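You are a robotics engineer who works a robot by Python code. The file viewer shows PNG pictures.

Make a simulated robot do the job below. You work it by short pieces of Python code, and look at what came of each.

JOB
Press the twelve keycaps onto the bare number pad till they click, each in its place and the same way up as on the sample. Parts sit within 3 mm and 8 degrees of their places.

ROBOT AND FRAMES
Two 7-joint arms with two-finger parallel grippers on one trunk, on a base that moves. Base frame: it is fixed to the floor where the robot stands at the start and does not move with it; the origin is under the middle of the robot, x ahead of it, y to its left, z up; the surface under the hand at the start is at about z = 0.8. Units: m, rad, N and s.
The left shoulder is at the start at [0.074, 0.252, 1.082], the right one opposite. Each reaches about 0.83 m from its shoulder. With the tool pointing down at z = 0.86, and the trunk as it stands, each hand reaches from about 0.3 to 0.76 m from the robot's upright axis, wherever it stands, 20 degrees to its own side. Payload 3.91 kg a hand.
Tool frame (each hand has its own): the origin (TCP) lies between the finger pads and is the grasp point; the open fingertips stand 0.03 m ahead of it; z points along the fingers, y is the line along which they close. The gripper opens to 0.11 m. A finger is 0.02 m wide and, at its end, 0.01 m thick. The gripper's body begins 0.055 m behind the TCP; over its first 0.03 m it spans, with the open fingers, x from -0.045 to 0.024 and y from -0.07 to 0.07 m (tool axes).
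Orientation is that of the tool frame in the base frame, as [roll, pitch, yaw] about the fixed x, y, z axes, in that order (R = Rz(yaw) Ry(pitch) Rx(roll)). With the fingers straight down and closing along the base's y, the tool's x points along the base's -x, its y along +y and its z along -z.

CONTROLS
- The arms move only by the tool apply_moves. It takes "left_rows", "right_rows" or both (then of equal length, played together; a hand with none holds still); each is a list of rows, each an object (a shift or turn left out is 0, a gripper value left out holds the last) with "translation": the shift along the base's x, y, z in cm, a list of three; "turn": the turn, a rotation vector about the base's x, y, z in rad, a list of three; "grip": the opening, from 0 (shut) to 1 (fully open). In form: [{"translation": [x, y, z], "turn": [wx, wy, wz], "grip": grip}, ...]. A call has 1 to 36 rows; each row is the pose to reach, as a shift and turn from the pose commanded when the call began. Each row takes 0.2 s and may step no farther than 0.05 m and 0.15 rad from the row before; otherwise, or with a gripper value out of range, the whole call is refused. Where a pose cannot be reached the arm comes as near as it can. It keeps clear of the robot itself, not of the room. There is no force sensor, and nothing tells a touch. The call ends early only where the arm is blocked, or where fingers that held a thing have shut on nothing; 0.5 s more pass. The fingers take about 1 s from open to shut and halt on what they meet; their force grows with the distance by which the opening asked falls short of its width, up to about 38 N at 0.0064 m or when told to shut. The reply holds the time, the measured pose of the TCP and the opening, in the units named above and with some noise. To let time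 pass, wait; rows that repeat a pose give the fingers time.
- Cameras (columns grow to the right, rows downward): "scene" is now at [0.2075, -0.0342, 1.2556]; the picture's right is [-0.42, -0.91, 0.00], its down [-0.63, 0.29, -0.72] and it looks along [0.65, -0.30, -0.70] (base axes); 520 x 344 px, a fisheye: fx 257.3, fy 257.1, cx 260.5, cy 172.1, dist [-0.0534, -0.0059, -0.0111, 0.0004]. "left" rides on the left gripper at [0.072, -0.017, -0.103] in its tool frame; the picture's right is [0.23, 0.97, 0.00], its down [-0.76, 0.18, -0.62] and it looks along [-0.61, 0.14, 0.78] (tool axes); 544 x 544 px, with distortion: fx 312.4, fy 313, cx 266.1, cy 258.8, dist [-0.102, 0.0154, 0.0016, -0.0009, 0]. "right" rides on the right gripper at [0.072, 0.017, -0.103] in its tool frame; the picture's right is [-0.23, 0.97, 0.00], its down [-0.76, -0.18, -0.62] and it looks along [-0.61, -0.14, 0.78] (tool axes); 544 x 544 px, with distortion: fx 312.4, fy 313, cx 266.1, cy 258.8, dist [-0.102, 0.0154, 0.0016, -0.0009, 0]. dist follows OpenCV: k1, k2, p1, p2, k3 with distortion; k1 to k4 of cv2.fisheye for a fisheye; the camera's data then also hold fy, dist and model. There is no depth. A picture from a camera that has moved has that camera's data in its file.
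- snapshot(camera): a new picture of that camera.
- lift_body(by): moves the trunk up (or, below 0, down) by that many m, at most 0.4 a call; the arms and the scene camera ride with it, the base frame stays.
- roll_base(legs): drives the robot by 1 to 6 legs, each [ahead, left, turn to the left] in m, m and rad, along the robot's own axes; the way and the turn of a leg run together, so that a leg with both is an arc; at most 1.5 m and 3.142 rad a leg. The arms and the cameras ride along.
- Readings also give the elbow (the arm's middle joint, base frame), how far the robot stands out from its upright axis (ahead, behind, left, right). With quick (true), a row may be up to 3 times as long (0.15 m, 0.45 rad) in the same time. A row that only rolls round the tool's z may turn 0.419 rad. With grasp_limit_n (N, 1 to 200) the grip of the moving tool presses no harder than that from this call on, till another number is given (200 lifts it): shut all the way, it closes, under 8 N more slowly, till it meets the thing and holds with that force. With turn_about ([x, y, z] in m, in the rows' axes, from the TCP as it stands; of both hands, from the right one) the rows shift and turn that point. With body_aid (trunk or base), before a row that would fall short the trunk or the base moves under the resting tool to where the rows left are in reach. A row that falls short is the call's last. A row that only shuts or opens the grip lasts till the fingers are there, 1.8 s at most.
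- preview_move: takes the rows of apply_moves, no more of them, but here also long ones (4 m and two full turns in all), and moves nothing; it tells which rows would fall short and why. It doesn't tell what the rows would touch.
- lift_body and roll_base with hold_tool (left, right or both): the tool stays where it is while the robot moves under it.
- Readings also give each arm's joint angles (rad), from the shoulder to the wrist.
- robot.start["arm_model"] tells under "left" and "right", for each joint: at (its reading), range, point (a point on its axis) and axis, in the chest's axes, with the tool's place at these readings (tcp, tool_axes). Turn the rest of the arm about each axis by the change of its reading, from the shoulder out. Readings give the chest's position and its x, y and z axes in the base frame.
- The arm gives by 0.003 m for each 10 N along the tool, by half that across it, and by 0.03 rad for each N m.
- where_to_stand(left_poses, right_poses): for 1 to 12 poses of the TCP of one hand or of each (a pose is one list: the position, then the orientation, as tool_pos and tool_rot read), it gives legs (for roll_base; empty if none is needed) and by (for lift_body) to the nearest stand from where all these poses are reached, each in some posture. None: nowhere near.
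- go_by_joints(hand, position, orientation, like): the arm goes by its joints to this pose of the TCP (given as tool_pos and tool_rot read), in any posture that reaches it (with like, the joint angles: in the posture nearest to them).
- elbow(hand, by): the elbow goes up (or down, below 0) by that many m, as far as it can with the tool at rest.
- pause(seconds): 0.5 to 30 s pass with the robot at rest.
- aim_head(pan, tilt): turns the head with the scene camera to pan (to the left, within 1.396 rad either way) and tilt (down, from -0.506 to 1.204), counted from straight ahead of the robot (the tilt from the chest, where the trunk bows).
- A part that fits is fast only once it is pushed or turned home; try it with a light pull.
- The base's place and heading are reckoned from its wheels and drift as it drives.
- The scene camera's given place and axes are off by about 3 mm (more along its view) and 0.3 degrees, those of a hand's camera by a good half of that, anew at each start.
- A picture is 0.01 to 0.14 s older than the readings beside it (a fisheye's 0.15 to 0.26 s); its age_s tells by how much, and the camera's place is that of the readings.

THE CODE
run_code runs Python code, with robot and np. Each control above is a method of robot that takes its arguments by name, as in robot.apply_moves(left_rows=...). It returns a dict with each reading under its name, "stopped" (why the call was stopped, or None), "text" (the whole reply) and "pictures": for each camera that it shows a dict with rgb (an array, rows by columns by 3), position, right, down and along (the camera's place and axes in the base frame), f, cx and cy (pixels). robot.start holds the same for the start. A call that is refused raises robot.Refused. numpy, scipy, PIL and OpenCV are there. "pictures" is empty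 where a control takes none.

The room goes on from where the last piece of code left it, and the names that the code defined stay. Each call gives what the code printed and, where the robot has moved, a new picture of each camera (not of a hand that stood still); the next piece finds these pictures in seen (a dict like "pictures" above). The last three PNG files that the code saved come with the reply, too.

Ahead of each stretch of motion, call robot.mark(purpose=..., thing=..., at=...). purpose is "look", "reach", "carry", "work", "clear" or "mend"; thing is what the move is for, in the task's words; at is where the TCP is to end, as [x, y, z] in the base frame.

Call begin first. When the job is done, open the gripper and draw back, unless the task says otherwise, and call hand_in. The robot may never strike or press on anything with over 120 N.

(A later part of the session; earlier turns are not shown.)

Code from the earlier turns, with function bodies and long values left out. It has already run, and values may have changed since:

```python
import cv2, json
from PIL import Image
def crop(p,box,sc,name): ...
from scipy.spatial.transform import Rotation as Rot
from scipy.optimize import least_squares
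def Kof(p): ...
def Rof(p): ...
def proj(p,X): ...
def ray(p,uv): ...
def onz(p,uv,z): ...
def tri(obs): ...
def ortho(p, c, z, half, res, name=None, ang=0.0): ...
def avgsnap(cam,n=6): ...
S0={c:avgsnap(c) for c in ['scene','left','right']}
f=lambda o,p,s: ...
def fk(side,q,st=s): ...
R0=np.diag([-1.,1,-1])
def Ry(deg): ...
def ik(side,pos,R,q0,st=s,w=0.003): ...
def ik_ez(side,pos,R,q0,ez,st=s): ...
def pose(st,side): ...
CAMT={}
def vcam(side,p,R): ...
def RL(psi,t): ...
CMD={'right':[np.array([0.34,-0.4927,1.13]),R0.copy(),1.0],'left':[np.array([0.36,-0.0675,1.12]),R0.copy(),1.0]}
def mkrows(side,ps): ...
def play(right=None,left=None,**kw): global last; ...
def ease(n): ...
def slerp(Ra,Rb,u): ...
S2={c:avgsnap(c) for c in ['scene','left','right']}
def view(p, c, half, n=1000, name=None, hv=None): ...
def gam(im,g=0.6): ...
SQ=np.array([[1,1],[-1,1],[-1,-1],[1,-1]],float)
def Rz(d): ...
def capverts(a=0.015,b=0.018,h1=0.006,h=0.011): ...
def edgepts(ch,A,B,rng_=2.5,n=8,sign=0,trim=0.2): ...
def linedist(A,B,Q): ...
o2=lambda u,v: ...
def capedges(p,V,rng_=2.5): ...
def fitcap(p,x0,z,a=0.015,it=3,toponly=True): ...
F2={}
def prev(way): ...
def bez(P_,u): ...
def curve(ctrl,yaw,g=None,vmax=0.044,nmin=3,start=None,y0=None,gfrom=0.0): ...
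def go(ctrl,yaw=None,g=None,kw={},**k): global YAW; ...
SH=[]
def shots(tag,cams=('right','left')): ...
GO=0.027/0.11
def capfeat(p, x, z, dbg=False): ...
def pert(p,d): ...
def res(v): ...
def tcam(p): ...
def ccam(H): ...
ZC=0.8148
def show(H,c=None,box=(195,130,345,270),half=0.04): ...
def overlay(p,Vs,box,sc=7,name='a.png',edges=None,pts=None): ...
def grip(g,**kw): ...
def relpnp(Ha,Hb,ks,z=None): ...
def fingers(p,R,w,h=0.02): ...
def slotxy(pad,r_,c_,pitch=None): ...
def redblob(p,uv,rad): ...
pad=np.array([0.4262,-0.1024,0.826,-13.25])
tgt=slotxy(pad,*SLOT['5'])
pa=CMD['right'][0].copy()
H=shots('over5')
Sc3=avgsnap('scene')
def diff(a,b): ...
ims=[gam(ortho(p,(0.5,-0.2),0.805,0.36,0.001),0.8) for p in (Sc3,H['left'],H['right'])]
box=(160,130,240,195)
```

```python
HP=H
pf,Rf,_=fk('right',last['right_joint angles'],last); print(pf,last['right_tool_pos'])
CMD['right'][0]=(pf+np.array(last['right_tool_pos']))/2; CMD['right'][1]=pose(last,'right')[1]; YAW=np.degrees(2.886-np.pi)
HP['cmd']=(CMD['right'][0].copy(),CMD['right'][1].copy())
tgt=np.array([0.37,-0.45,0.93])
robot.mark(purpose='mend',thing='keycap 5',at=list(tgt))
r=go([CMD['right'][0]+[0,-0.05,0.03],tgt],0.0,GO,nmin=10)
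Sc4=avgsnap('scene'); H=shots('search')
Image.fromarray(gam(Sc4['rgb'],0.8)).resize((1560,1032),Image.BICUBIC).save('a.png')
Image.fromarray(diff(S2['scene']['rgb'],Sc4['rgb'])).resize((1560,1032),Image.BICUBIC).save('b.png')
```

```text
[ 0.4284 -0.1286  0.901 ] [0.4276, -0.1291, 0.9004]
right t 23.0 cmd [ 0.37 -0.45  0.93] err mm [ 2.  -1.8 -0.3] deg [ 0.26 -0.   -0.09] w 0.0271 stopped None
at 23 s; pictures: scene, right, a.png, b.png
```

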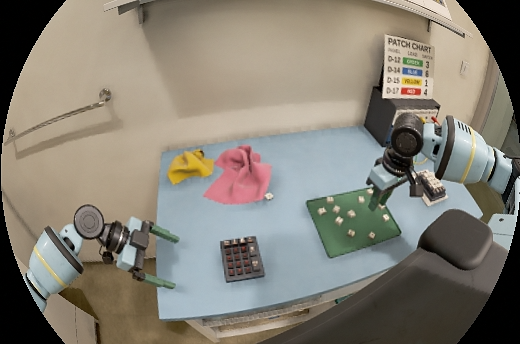

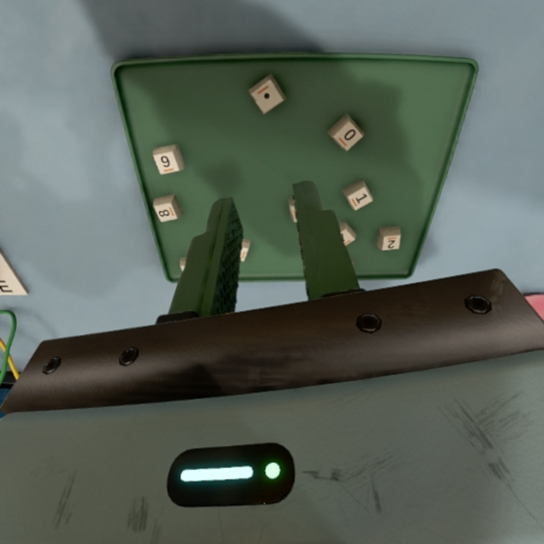

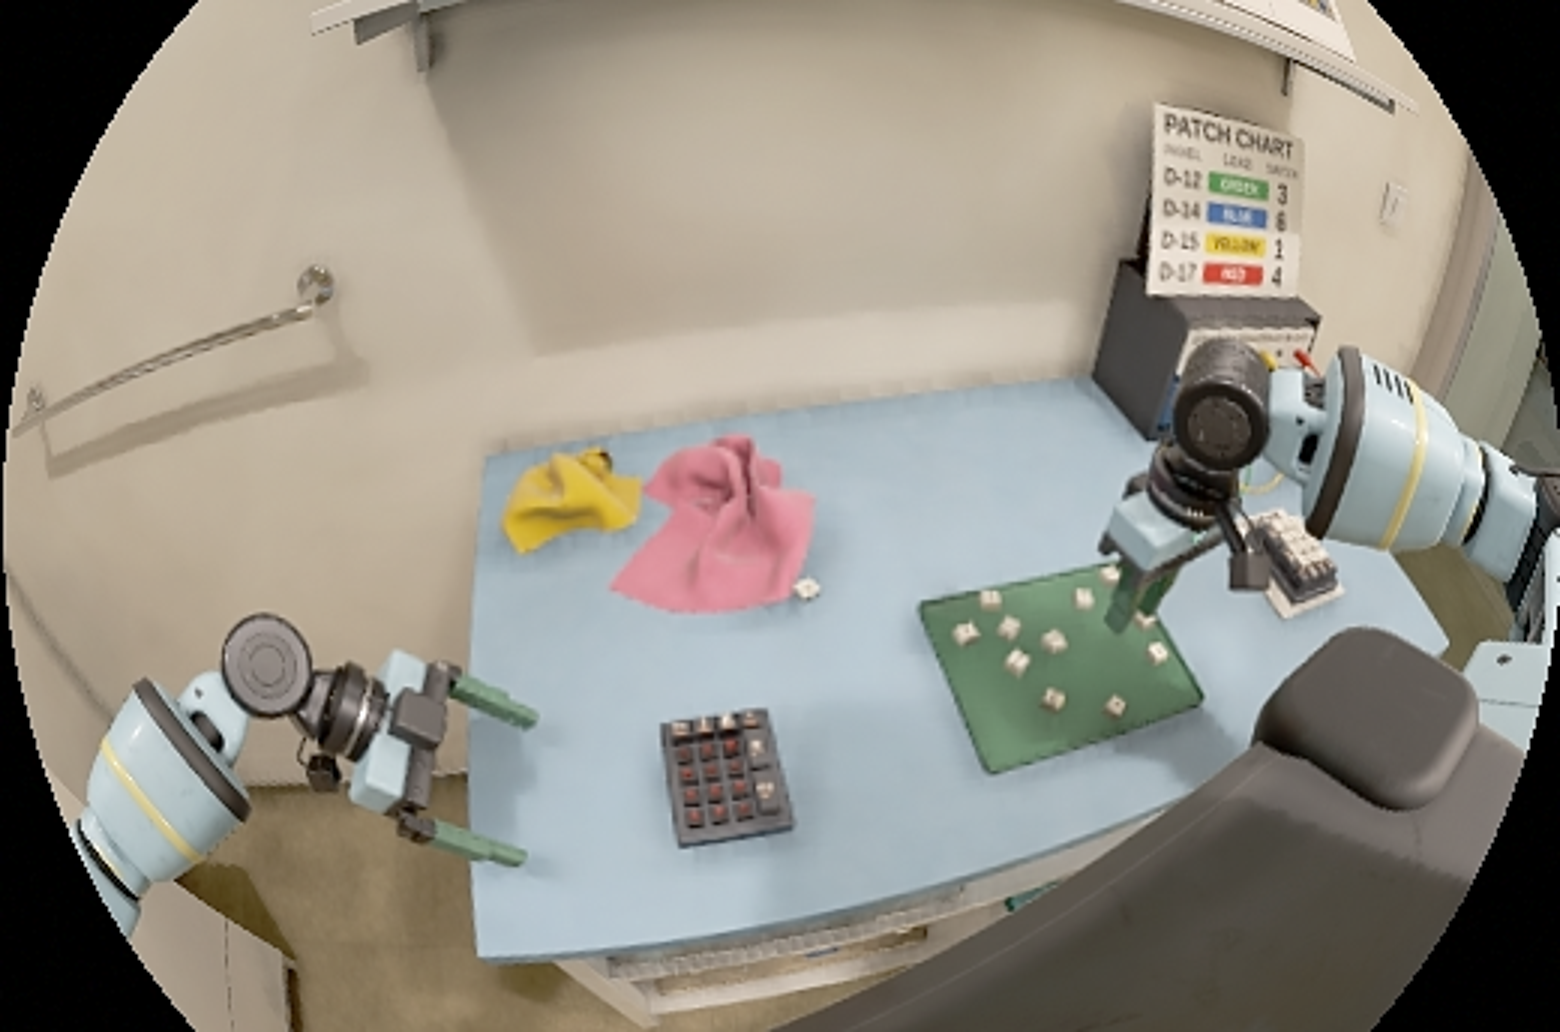

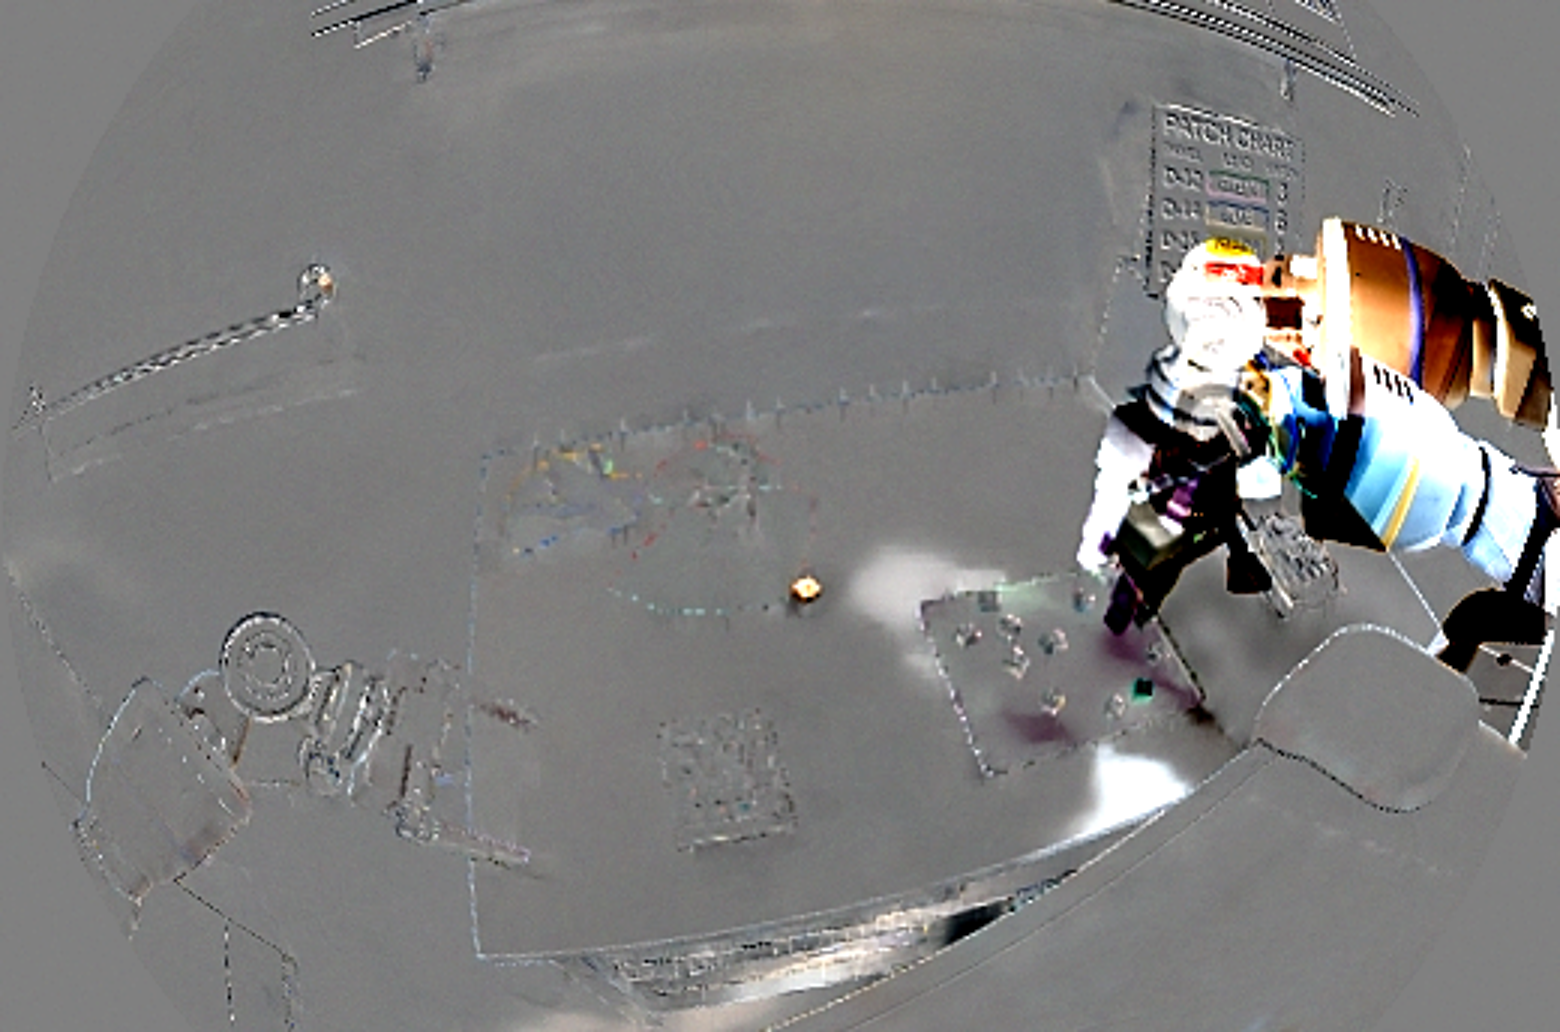

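```python
c5=onz(Sc4,(807/3-0.5,588/3-0.5),0.808); c2=onz(Sc4,(966/3-0.5,632/3-0.5),0.811); print(c5,c2)
def errs(h):
    pc,Rc=h['cmd']; rd=h['read']; pf,Rf,_=fk('right',rd['right_joint angles'],rd); pr_,Rr_=pose(rd,'right')
    Rk=Rof(h['right']).T@CAMT['right'][1]; pk=h['right']['position']-Rk@CAMT['right'][0]
    return np.array([np.r_[(p-pc)*1000,np.degrees(Rot.from_matrix(R@Rc.T).as_rotvec())] for p,R in ((pr_,Rr_),(pf,Rf),(pk,Rk))])
for h in SH: print(h['tag'],errs(h).round(2).tolist())
crop(Sc4,(250,180,290,212),25,'a.png')
# profile of the Num key seen from the side
im,UV=view(HP['left'],slotxy(pad,-1,0)+[0,0,-0.002],0.02,1000,hv=0.016); im=gam(im,0.5).copy()
for k in range(0,800,25): cv2.line(im,(0,k),(15 if k%125 else 40,k),(0,255,255),1)
Image.fromarray(im).save('b.png')
h=SH[4]; ca=ccam(h); Vs=[]
for k in ['0','3','1','7']:
    x_,e=fitcap(ca,F2[k][0][:3]+[0.001,0,0],ZC,it=5); Vs.append(capverts()@Rz(x_[2]).T+[x_[0],x_[1],ZC])
_=overlay(ca,Vs,(405,105,544,290),7,'c.png')
```

```text
[ 0.5908 -0.2561  0.808 ] [ 0.4769 -0.3644  0.811 ]
hover5 [[-0.3, 1.6, 0.9, 0.03, -0.02, -0.39], [-1.78, 0.3, -0.06, 0.03, 0.14, -0.38], [-0.99, 0.66, 1.15, 0.02, 0.04, -0.28]]
at5 [[0.94, 0.84, 0.0, -0.03, 0.02, -0.22], [-0.15, 0.26, -0.76, 0.11, 0.06, -0.25], [0.35, 0.57, -0.49, 0.07, 0.03, -0.3]]
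grip5 [[0.54, 0.94, 2.6, -0.23, -0.19, -0.28], [0.75, 0.29, 2.89, -0.19, -0.25, -0.11], [1.57, 0.15, 2.59, -0.21, -0.11, -0.11]]
lift5 [[0.64, 1.14, 0.2, -0.09, -0.08, -0.11], [-0.93, 0.48, 0.16, -0.02, 0.06, -0.12], [0.1, 0.76, 0.7, -0.04, -0.06, -0.1]]
at5b [[1.4, -0.2, 0.4, -0.09, -0.08, -0.11], [-0.11, -0.55, 0.88, -0.04, -0.1, -0.14], [0.55, 0.85, 0.72, -0.02, -0.0, -0.11]]
grip5b [[1.2, -0.1, 0.2, -0.09, -0.08, -0.11], [-0.18, -0.18, 0.94, -0.01, -0.1, -0.09], [0.38, 0.94, 0.54, -0.03, -0.02, -0.11]]
over5 [[-0.42, -0.27, -0.3, 0.0, 0.0, 0.0], [0.42, 0.27, 0.3, -0.05, 0.02, -0.05], [-1.04, -0.47, -0.71, -0.01, 0.16, -0.01]]
search [[2.0, -1.8, -0.3, 0.26, -0.0, -0.09], [1.69, -1.5, -1.01, 0.18, 0.0, -0.16], [1.55, -2.21, -1.91, 0.16, 0.05, -0.23]]
at 23 s; pictures: a.png, b.png, c.png
```

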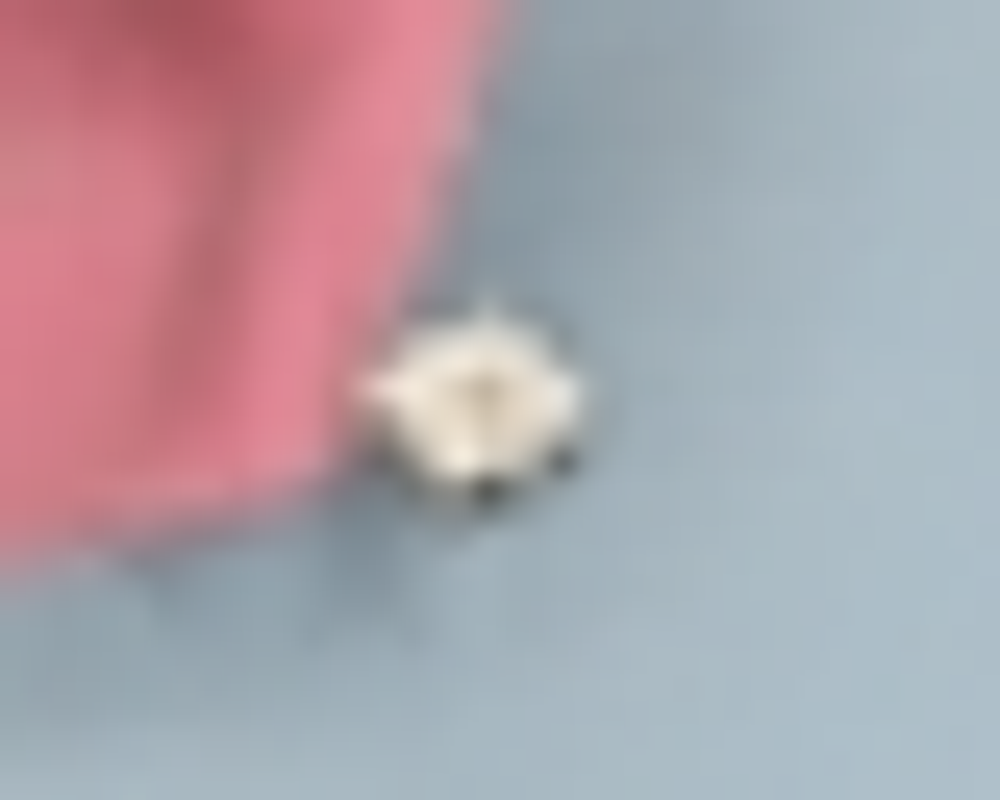

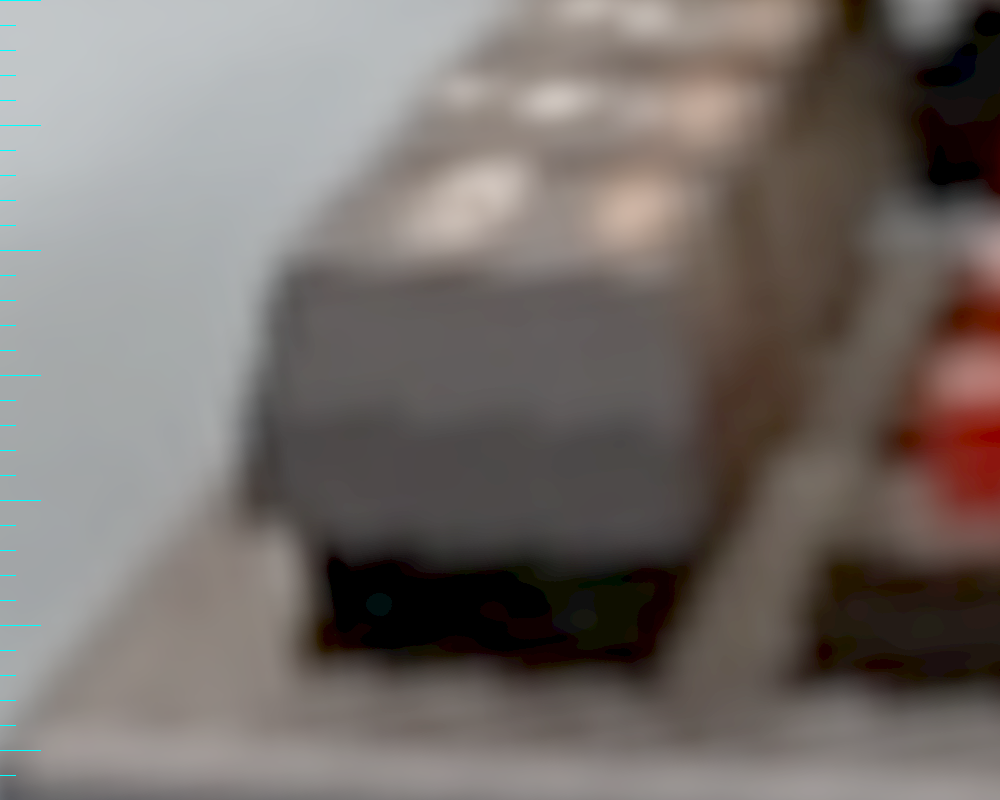

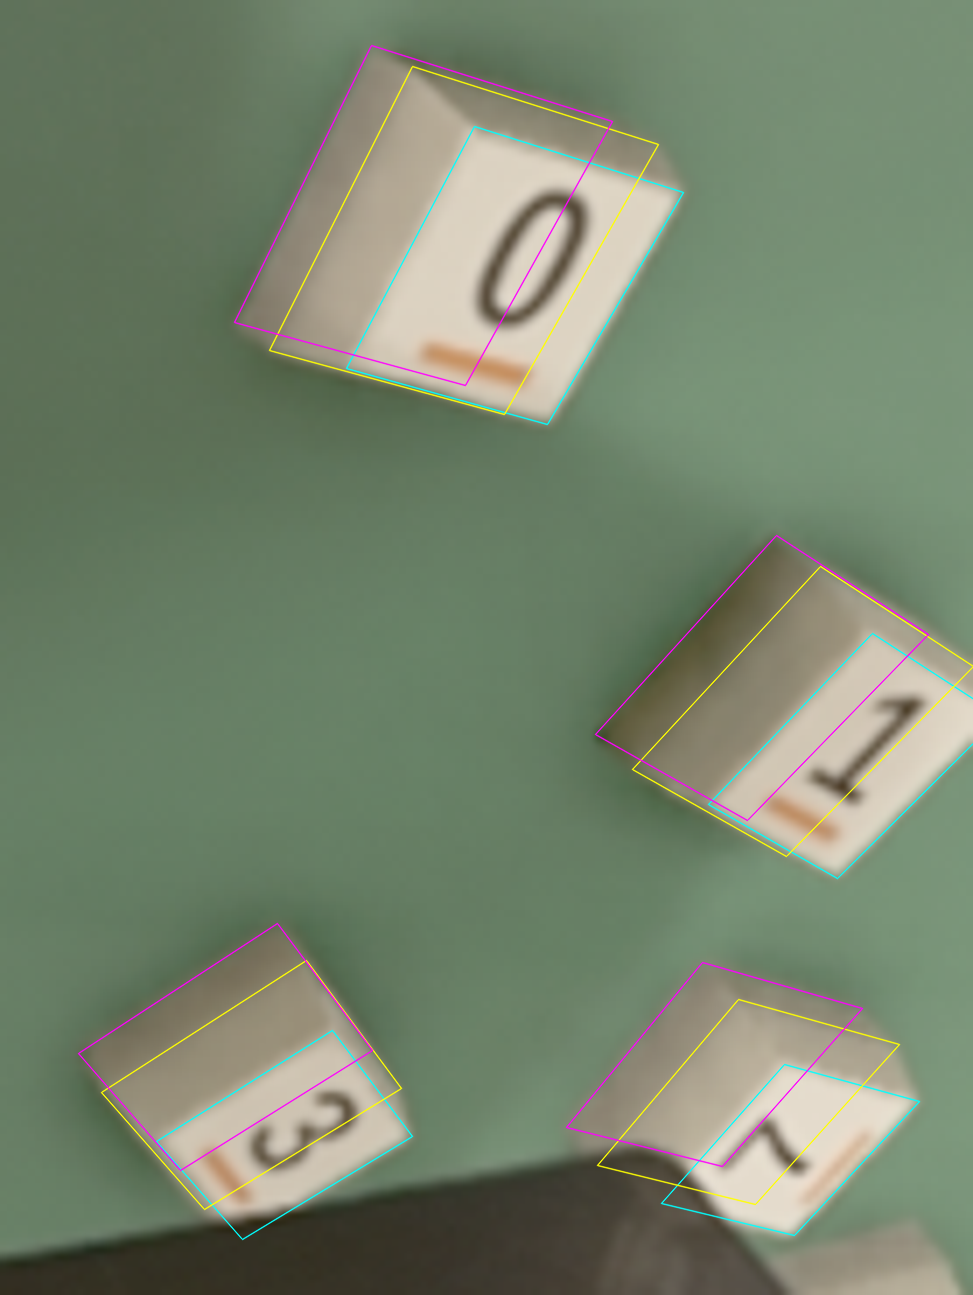

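```python
CMD['right'][0]=CMD['right'][0]+[0.0013,-0.0017,-0.0008]; CMD['right'][1]=Rot.from_rotvec(np.radians([0.15,0,-0.1])).as_matrix()@CMD['right'][1]
tgt=np.array([0.585,-0.258,0.875])
robot.mark(purpose='mend',thing='keycap 5',at=[0.585,-0.258,0.835])
r=go([tgt+[0,0,0.06],tgt],20.0,0.034/0.11,nmin=10)
H=shots('over5x'); print(errs(H).round(2))
Image.fromarray(gam(H['right']['rgb'],0.8)).crop((205,115,335,245)).resize((1170,1170),Image.BICUBIC).save('a.png')
_=ortho(ccam(H),(0.585,-0.258),0.8115,0.04,0.00008,'b.png')
```

```text
right t 25.8 cmd [ 0.585 -0.258  0.875] err mm [-2.2  0.8  1.1] deg [-0.42  0.21  0.09] w 0.034 stopped None
[[-2.2   0.8   1.1  -0.42  0.21  0.09]
 [-1.95  1.45  1.03 -0.33  0.27  0.14]
 [-2.4   0.65  0.33 -0.33  0.17  0.14]]
at 26 s; pictures: scene, right, a.png, b.png
```

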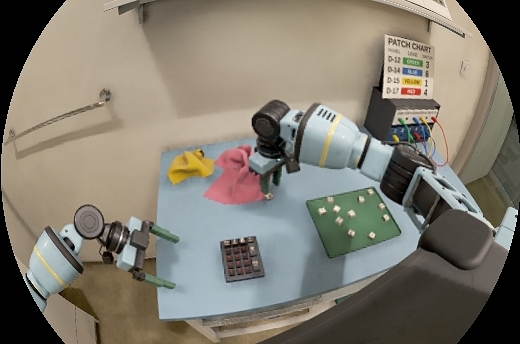

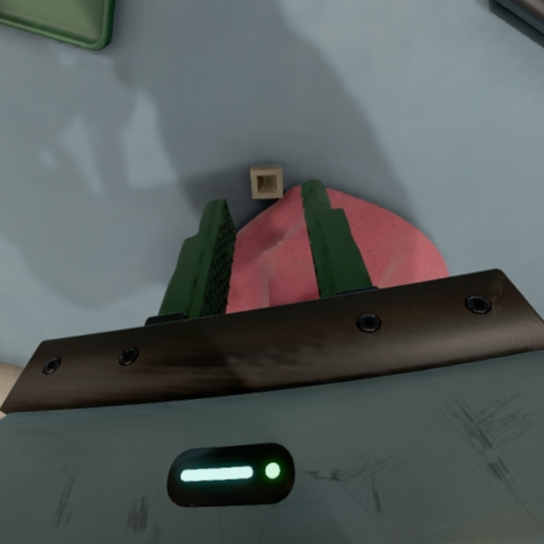

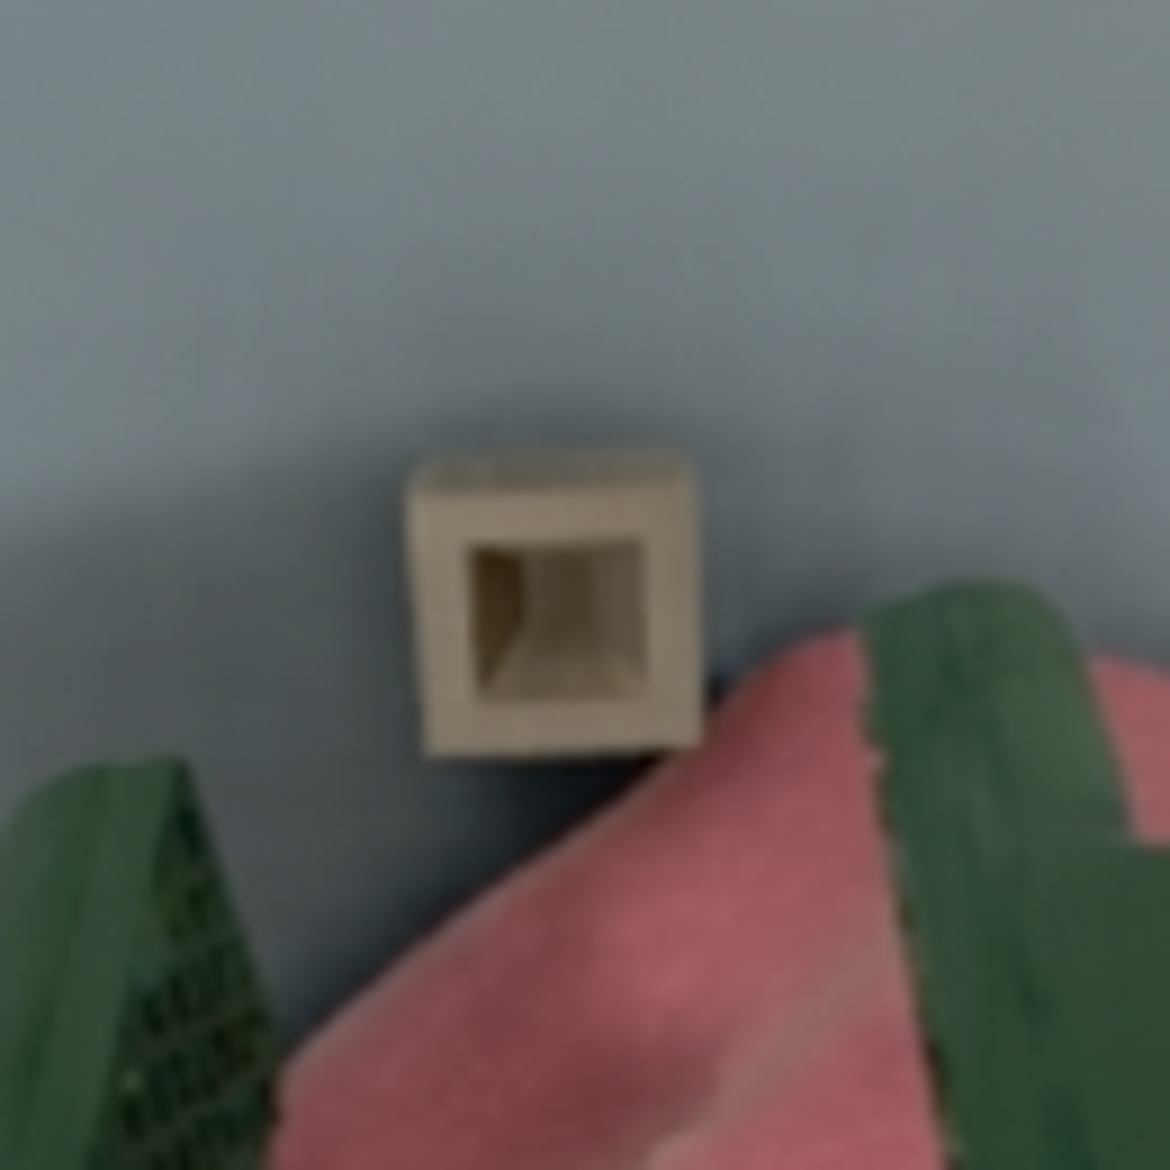

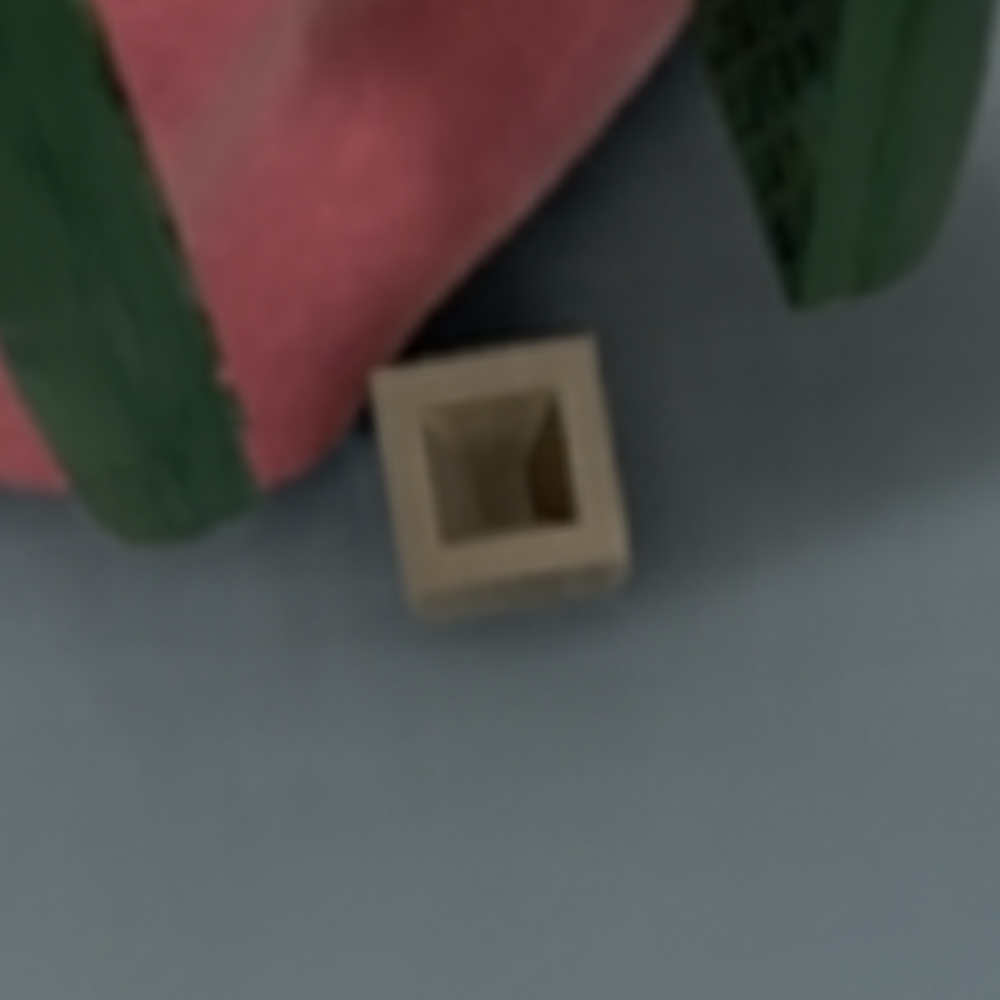

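```python
def est(h):
    e=errs(h).mean(0); return h['cmd'][0]+e[:3]/1000, Rot.from_rotvec(np.radians(e[3:])).as_matrix()@h['cmd'][1]
def ecam(h):
    c=vcam('right',*est(h)); c['rgb']=h['right']['rgb']; return c
ce=ecam(H)
cor=np.array([f((205,115),q,9) for q in [(703,744),(424,757),(409,490),(697,479)]])
oo=least_squares(lambda v:(proj(ce,np.c_[SQ[[0,3,2,1]]*0.009,np.zeros(4)]@Rz(v[3]).T+v[:3])-cor).ravel(),[0.586,-0.257,0.811,9],x_scale=[1e-3,1e-3,1e-3,1]); print(oo.x,oo.fun)
W=onz(ce,cor,0.811); print(W,W.mean(0))
U5=W.mean(0); Y5=oo.x[3]
def RT(yaw,lean):  # lean>0: top of the hand toward the yaw direction
    return Rz(yaw)@Rot.from_euler('y',lean,degrees=True).as_matrix()@R0
def tcp(tip,R): return np.array(tip)-0.03*R[:,2]
tip1=np.r_[U5[:2],0.8075]+Rz(Y5)@[0.0012,0,0]
seq=[(tip1+[0,0,0.015],RT(Y5,-30)),(tip1,RT(Y5,-30)),(tip1+[-0.04,0,0.02],RT(0,-10)),((0.49,-0.245,0.83),RT(-15,20)),((0.49,-0.245,0.808),RT(-15,46)),((0.49,-0.245,0.83),RT(-15,0)),((0.49,-0.245,0.808),RT(-15,-45)),((0.49,-0.245,0.83),RT(-15,0)),((0.49,-0.245,0.809),RT(-15,52))]
print(robot.preview_move(right_rows=mkrows('right',[(tcp(t,R),R,None) for t,R in seq]))['text'])
q=np.array(last['right_joint angles']); print(q,last['right_elbow'])
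for t,R in seq:
    q,e=ik('right',tcp(t,R),R,q,last); print(q.round(2),round(e,4),fk('right',q,last)[2][3])
```

```text
[ 0.5839 -0.2575  0.8151  9.3902] [-0.0255  0.0517  0.188  -0.3127 -0.3928  0.1257  0.2382  0.121 ]
[[ 0.5933 -0.2467  0.811 ]
 [ 0.5966 -0.265   0.811 ]
 [ 0.578  -0.2677  0.811 ]
 [ 0.5751 -0.2499  0.811 ]] [ 0.5858 -0.2573  0.811 ]
right hand would fall short: row 9 (row 9: joint 6 at its end (1 is at the shoulder); short by 0.003 m and 0.052 rad; the last pose is in reach with the trunk moved by -0.15 m; with body_aid the robot looks for a place from which the rows are in reach)
[ 1.485  0.581 -1.15   1.29   1.161 -1.613  0.269] [0.3174, -0.4123, 1.0675]
[ 1.18  0.8  -1.04  1.72  0.74 -1.16  0.68] 0.0001 [ 0.2412 -0.4723  1.0237]
[ 1.16  0.79 -1.05  1.7   0.72 -1.13  0.68] 0.0 [ 0.2396 -0.4696  1.0182]
[ 1.28  0.72 -1.04  1.64  0.97 -1.53  0.77] 0.0 [ 0.2692 -0.4516  1.0327]
[ 1.32  0.59 -0.98  1.37  1.3  -1.87  0.91] 0.0 [ 0.2942 -0.4167  1.0291]
[ 1.51  0.28 -1.27  0.5   1.58 -2.01  0.49] 0.0003 [ 0.3508 -0.317   1.0569]
[ 1.33  0.76 -1.13  1.73  1.14 -1.62  1.12] 0.0001 [ 0.2696 -0.461   1.0462]
[ 1.07  0.85 -1.3   2.11  0.09 -1.45  1.55] 0.0001 [ 0.2104 -0.482   1.0048]
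[ 1.23  0.72 -0.99  1.73  1.07 -1.7   1.09] 0.0001 [ 0.2624 -0.452   1.0239]
[ 1.6   0.16 -1.87  0.23  2.12 -2.01  0.33] 0.011 [ 0.3602 -0.2781  1.0657]
at 26 s; pictures: scene
```

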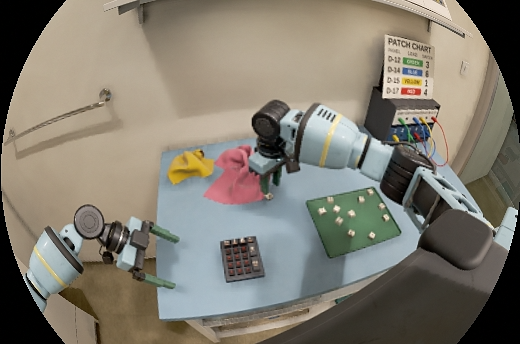

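```python
seq=[(tip1+[0,0,0.015],RT(Y5,-30)),(tip1,RT(Y5,-30)),(tip1+[-0.06,0,0.02],RT(-10,-10)),((0.42,-0.25,0.83),RT(-45,20)),((0.42,-0.25,0.808),RT(-45,46)),((0.42,-0.25,0.83),RT(-45,0)),((0.42,-0.25,0.808),RT(-45,-45)),((0.42,-0.25,0.83),RT(-50,0)),((0.42,-0.25,0.809),RT(-55,55))]
print(robot.preview_move(right_rows=mkrows('right',[(tcp(t,R),R,None) for t,R in seq]))['text'])
q=np.array(last['right_joint angles'])
for t,R in seq:
    q,e=ik('right',tcp(t,R),R,q,last); print(q.round(2),round(e,4),fk('right',q,last)[2][3])
LEAN=0.0
def tipof(p,R): return p+0.03*R[:,2]
def tcurve(ctrl,yaw,lean,g=None,nmin=3,start=None,vmax=0.04):
    ta,y0,l0=(tipof(*CMD['right'][:2]),YAW,LEAN) if start is None else start
    for n in range(nmin,37):
        us=np.r_[0,0.6*ease(n)+0.4*np.arange(1,n+1)/n]
        Rs=[RT(y0+(yaw-y0)*u,l0+(lean-l0)*u) for u in np.r_[0,ease(n)]]; ps=np.array([tcp(bez([ta]+list(ctrl),u),R) for u,R in zip(us,Rs)])
        if np.linalg.norm(np.diff(ps,axis=0),axis=1).max()<=vmax and max(Rot.from_matrix(b@a.T).magnitude() for a,b in zip(Rs[:-1],Rs[1:]))<=0.145: break
    return [(p,R,g) for p,R in zip(ps[1:],Rs[1:])]
def tgo(ctrl,yaw=None,lean=None,g=None,kw={},**k):
    global YAW,LEAN
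    yaw=YAW if yaw is None else yaw; lean=LEAN if lean is None else lean
    r=play(right=tcurve(ctrl,yaw,lean,g,**k),**kw); YAW=yaw; LEAN=lean; return r
def fitsq(c,v0,half=0.009,it=4):
    v=np.array(v0,float); rgb=c['rgb'].astype(float); lum=rgb@[0.3,0.59,0.11]
    Vf=lambda v:np.c_[SQ*v[3],np.zeros(4)]@Rz(v[2]).T+[v[0],v[1],0.811]
    for k in range(it):
        uv=proj(c,Vf(v)); E=[(i,(i+1)%4,edgepts(rgb[...,0],uv[i],uv[(i+1)%4],3 if k==0 else 1.5,7)) for i in range(4)]
        o=least_squares(lambda v:np.concatenate([linedist(*proj(c,Vf(v))[[i,j]],Q) for i,j,Q in E]),v,x_scale=[1e-3,1e-3,3,1e-3],loss='soft_l1',f_scale=0.3); v=o.x
    return v,np.std(o.fun)
print(fitsq(ce,[U5[0],U5[1],Y5,0.009]))
r=tgo([tip1+[-0.002,0,0.016]],Y5,-30,0.028/0.11,nmin=6)
H=shots('pre5'); print(errs(H).round(2))
ce=ecam(H); v5,e=fitsq(ce,[U5[0],U5[1],Y5,0.009]); print(v5,e)
def capinv(): V=capverts(); V[:,2]=-V[:,2]-0.011; return V
_=overlay(ce,[capinv()@Rz(v5[2]).T+[v5[0],v5[1],0.811]]+fingers(*est(H),0.028),(205,115,335,245),8)
```

```text
every row is in reach
[ 1.18  0.8  -1.04  1.72  0.74 -1.16  0.68] 0.0001 [ 0.2412 -0.4723  1.0237]
[ 1.16  0.79 -1.05  1.7   0.72 -1.13  0.68] 0.0 [ 0.2396 -0.4696  1.0182]
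[ 1.24  0.74 -1.02  1.73  0.93 -1.58  0.99] 0.0 [ 0.2603 -0.4568  1.027 ]
[ 1.1   0.83 -0.86  1.77  1.4  -1.7   1.54] 0.0 [ 0.2232 -0.4834  1.0189]
[ 1.07  0.7  -0.79  1.31  1.69 -1.83  1.24] 0.0 [ 0.238  -0.4505  0.9945]
[ 1.04  0.81 -0.87  2.01  1.03 -1.77  1.71] 0.0001 [ 0.2164 -0.4777  1.0048]
[ 1.04  0.67 -1.35  2.14  0.08 -2.    1.98] 0.0001 [ 0.2265 -0.4372  0.9716]
[ 1.    0.79 -0.81  2.01  1.   -1.8   1.78] 0.0 [ 0.2128 -0.4721  0.995 ]
[ 0.92  0.61 -0.47  1.24  1.65 -1.92  1.3 ] 0.0001 [ 0.2173 -0.4306  0.9589]
(array([ 0.5861, -0.2573,  9.9199,  0.0092]), np.float64(0.08255738314371557))
right t 27.4 cmd [ 0.5701 -0.2596  0.8495] err mm [-2.6  1.2  1.6] deg [-0.08  0.02  0.11] w 0.0279 stopped None
[[-2.64  1.18  1.62 -0.08  0.02  0.11]
 [-3.74  1.26  0.85 -0.08 -0.03  0.17]
 [-2.91 -0.11  2.13 -0.09  0.05  0.13]]
[ 0.5861 -0.2573  9.4154  0.0092] 0.09038472560710584
at 27 s; pictures: scene, right, a.png
```

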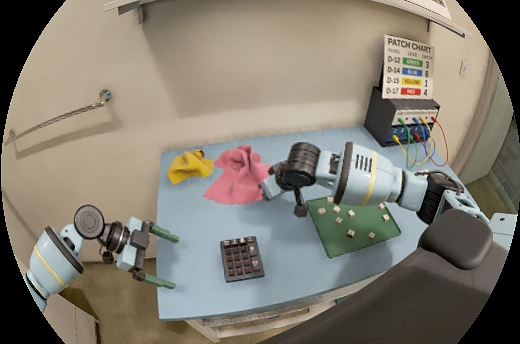

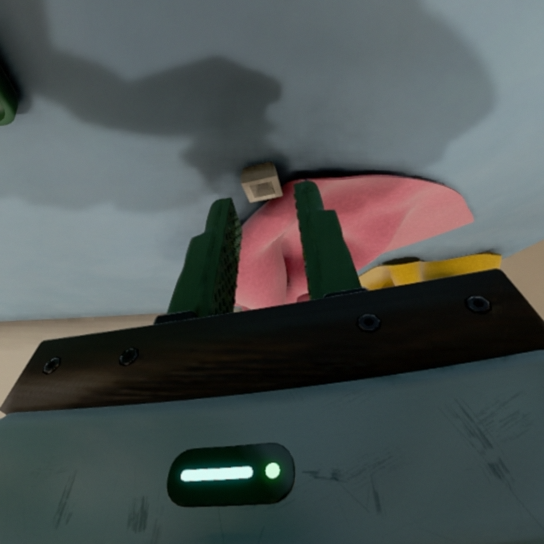

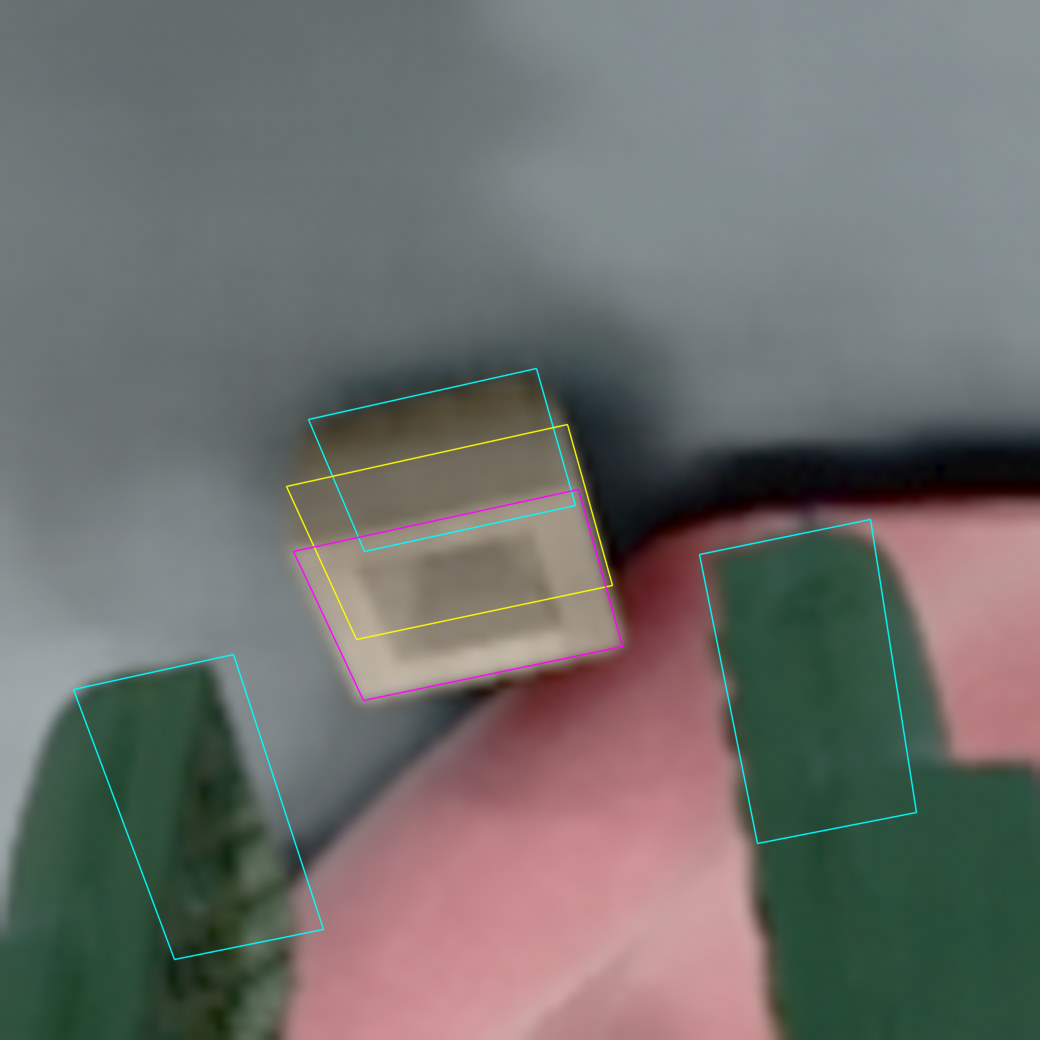

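```python
CMD['right'][0]=CMD['right'][0]+[-0.0016,0.0006,0.0007]; CMD['right'][1]=Rot.from_rotvec(np.radians([-0.12,0.05,0.08])).as_matrix()@CMD['right'][1]
Y5=9.6
tip1=np.r_[v5[:2],0.8078]+Rz(Y5)@[0.0012,0,0]
r=tgo([tip1-np.array([-0.0012,0.0002,0.0006])],Y5,nmin=4)
H=shots('at5c'); print(errs(H).round(2), tipof(*est(H))-tip1)
ce=ecam(H); v,e=fitsq(ce,v5); print(v,e)
_=overlay(ce,[capinv()@Rz(v[2]).T+[v[0],v[1],0.811]]+fingers(*est(H),0.028),(205,135,335,265),8)
```

```text
right t 28.7 cmd [ 0.5737 -0.2598  0.8332] err mm [-0.4  1.9  0.1] deg [-0.1   0.13  0.07] w 0.0279 stopped None
[[-0.38  1.92  0.12 -0.1   0.13  0.07]
 [-0.4   1.07 -0.93 -0.11  0.16 -0.02]
 [ 0.43  1.83  0.26 -0.24  0.18 -0.11]] [ 0.001   0.0013 -0.0008]
[ 0.5871 -0.2565  9.8812  0.0093] 0.07200931593713861
at 29 s; pictures: scene, right, a.png
```

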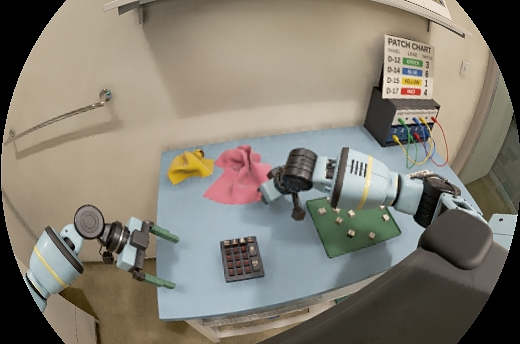

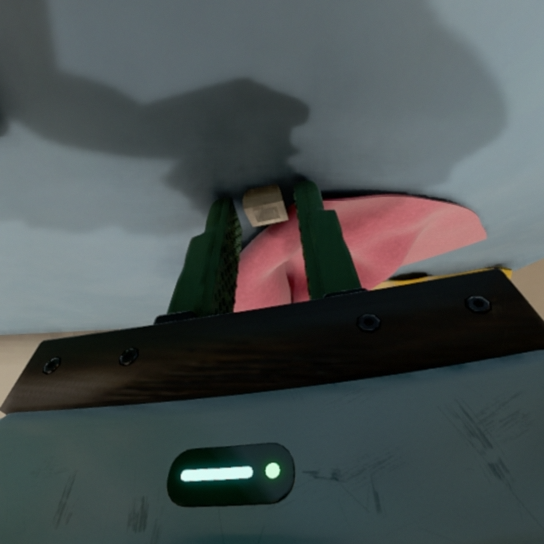

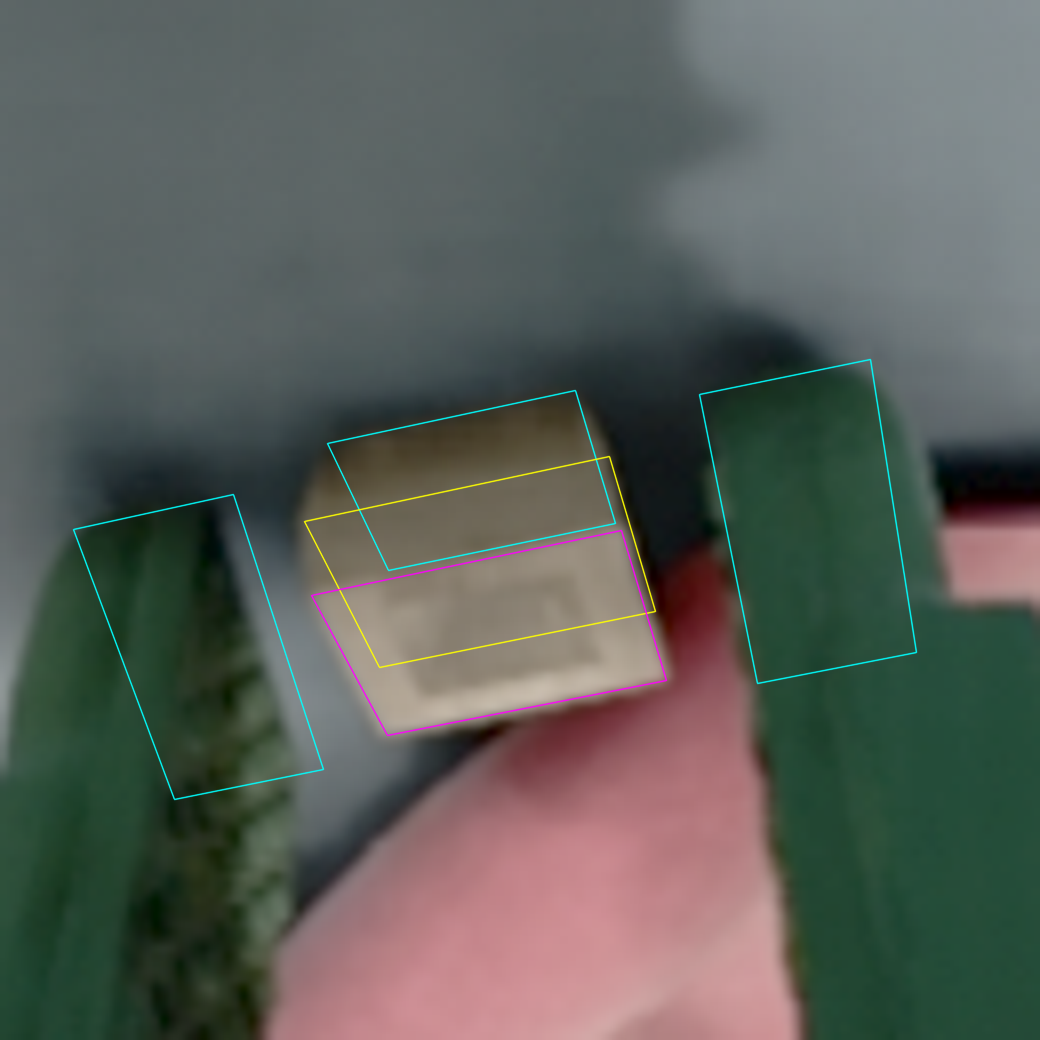

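```python
r=grip(0.0,grasp_limit_n=6)
Ha=shots('grip5c')
r=tgo([tip1+[-0.002,0,0.007],tip1+[-0.03,0,0.008]],nmin=5)
H=shots('lift5c')
def strip(hs,box=(225,165,305,245),sc=8,name='a.png'):
    Image.fromarray(np.hstack([np.array(Image.fromarray(gam(h['right']['rgb'])).crop(box).resize(((box[2]-box[0])*sc,(box[3]-box[1])*sc),Image.BICUBIC)) for h in hs])).save(name)
strip([Ha,H],sc=10)
for h in (Ha,H):
    c=dict(ce); c['rgb']=h['right']['rgb']; print(fitsq(c,v))
```

```text
right t 29.7 cmd [ 0.5737 -0.2598  0.8332] err mm [-0.4  2.   0.2] deg [-0.1   0.13  0.07] w 0.0178 stopped None
right t 31.2 cmd [ 0.5425 -0.2596  0.8418] err mm [-1.2  1.9  1.4] deg [-0.09  0.08  0.07] w 0.0178 stopped None
(array([ 0.5871, -0.2569,  9.1971,  0.0089]), np.float64(0.4804223420057005))
(array([ 0.5873, -0.2569,  9.2632,  0.0088]), np.float64(0.6462509621915057))
at 31 s; pictures: scene, right, a.png
```

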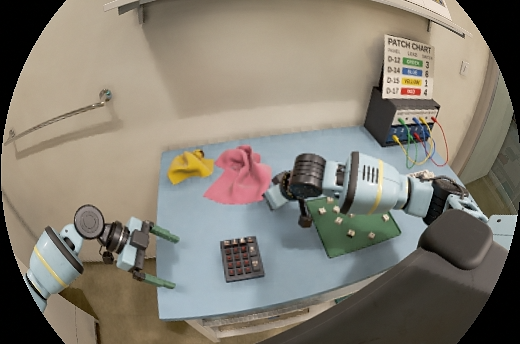

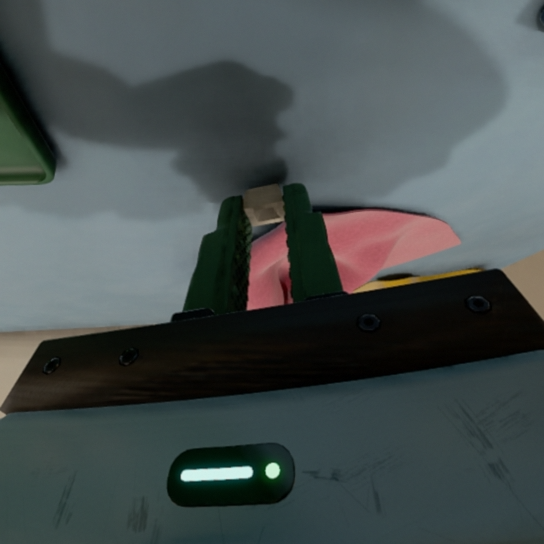

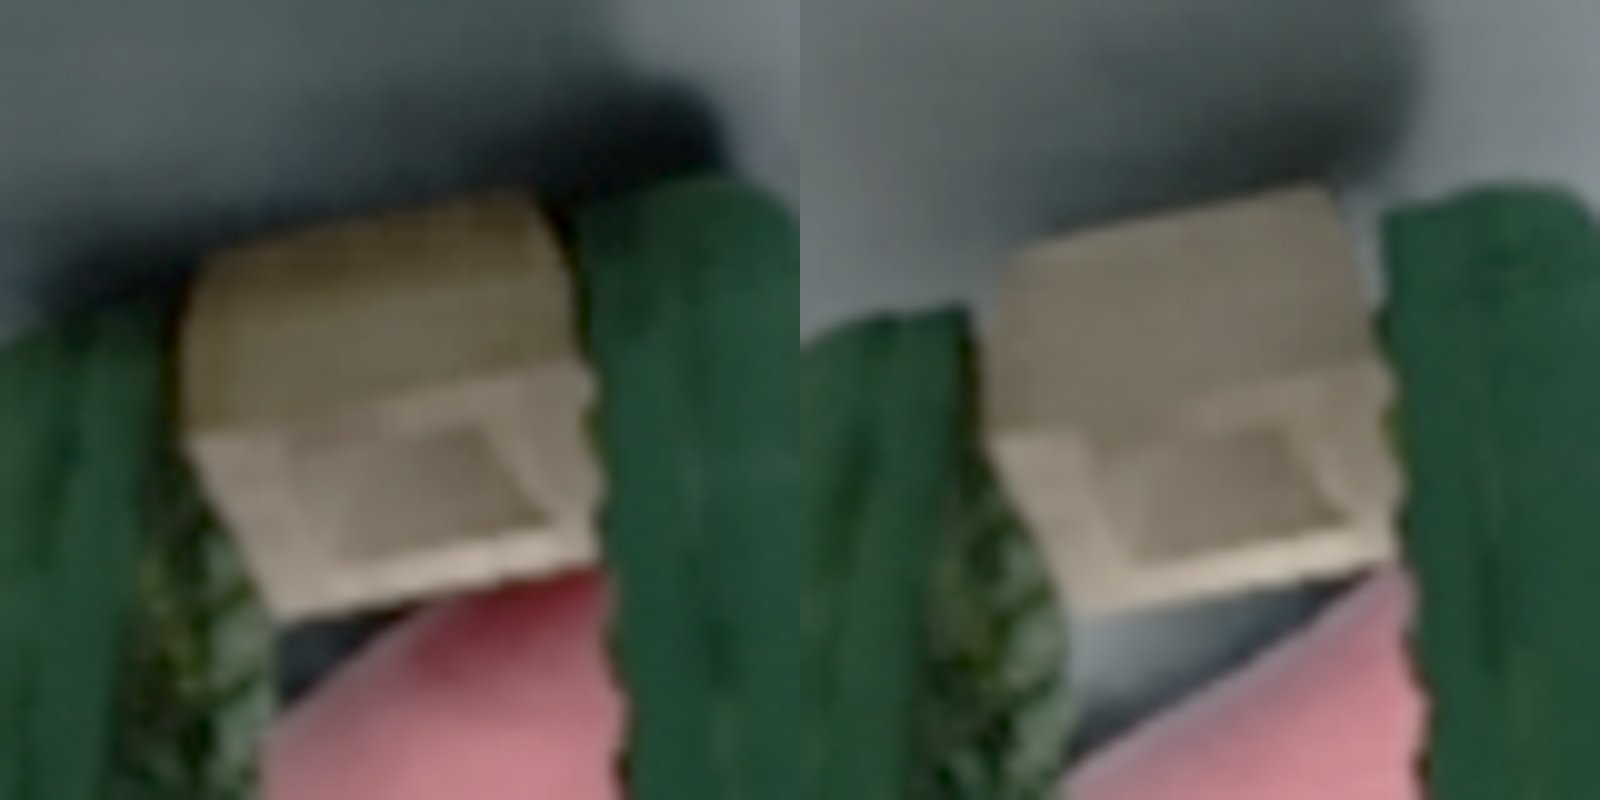

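```python
pg,Rg=est(SH[-3])
Vt=(capinv()@Rz(Y5).T+[0.5873,-0.2569,0.811]-pg)@Rg   # cap corners in the tool frame
Rn=RT(-45,46); rel=(Vt-[0,0,0.03])@Rn.T
print((rel[:,2]*1000).round(1),'finger',(np.array([[.01,0,0],[-.01,0,0]])@Rn.T)[:,2]*1000)
tip2=np.array([0.42,-0.25,0.800-rel[:,2].min()])
print(tip2)
robot.mark(purpose='mend',thing='keycap 5',at=list(tcp(tip2,Rn)))
r=tgo([tip2+[0.04,0,0.016],tip2+[0,0,0.010],tip2+[0,0,0.005]],-45,46,nmin=10)
H=shots('side5'); print(errs(H).round(2),tipof(*est(H))-tip2, r['right_joint angles'])
strip([Ha,H],sc=10)
```

```text
[-7.9  6.7  6.7 -7.9 -7.8  9.6  9.6 -7.9 -6.6 10.8 10.8 -6.6] finger [ 7.1934 -7.1934]
[ 0.42   -0.25    0.8079]
right t 35.1 cmd [ 0.4353 -0.2653  0.8337] err mm [-1.6  0.2  1.3] deg [ 0.02 -0.01  0.19] w 0.0178 stopped None
[[-1.56  0.16  1.29  0.02 -0.01  0.19]
 [ 0.52  1.82  0.3   0.1  -0.09  0.19]
 [-0.17  0.43  0.76  0.21 -0.05  0.12]] [-0.0004  0.0008  0.0058] [1.114, 0.731, -0.862, 1.33, 1.74, -1.794, 1.244]
at 35 s; pictures: scene, right, a.png
```

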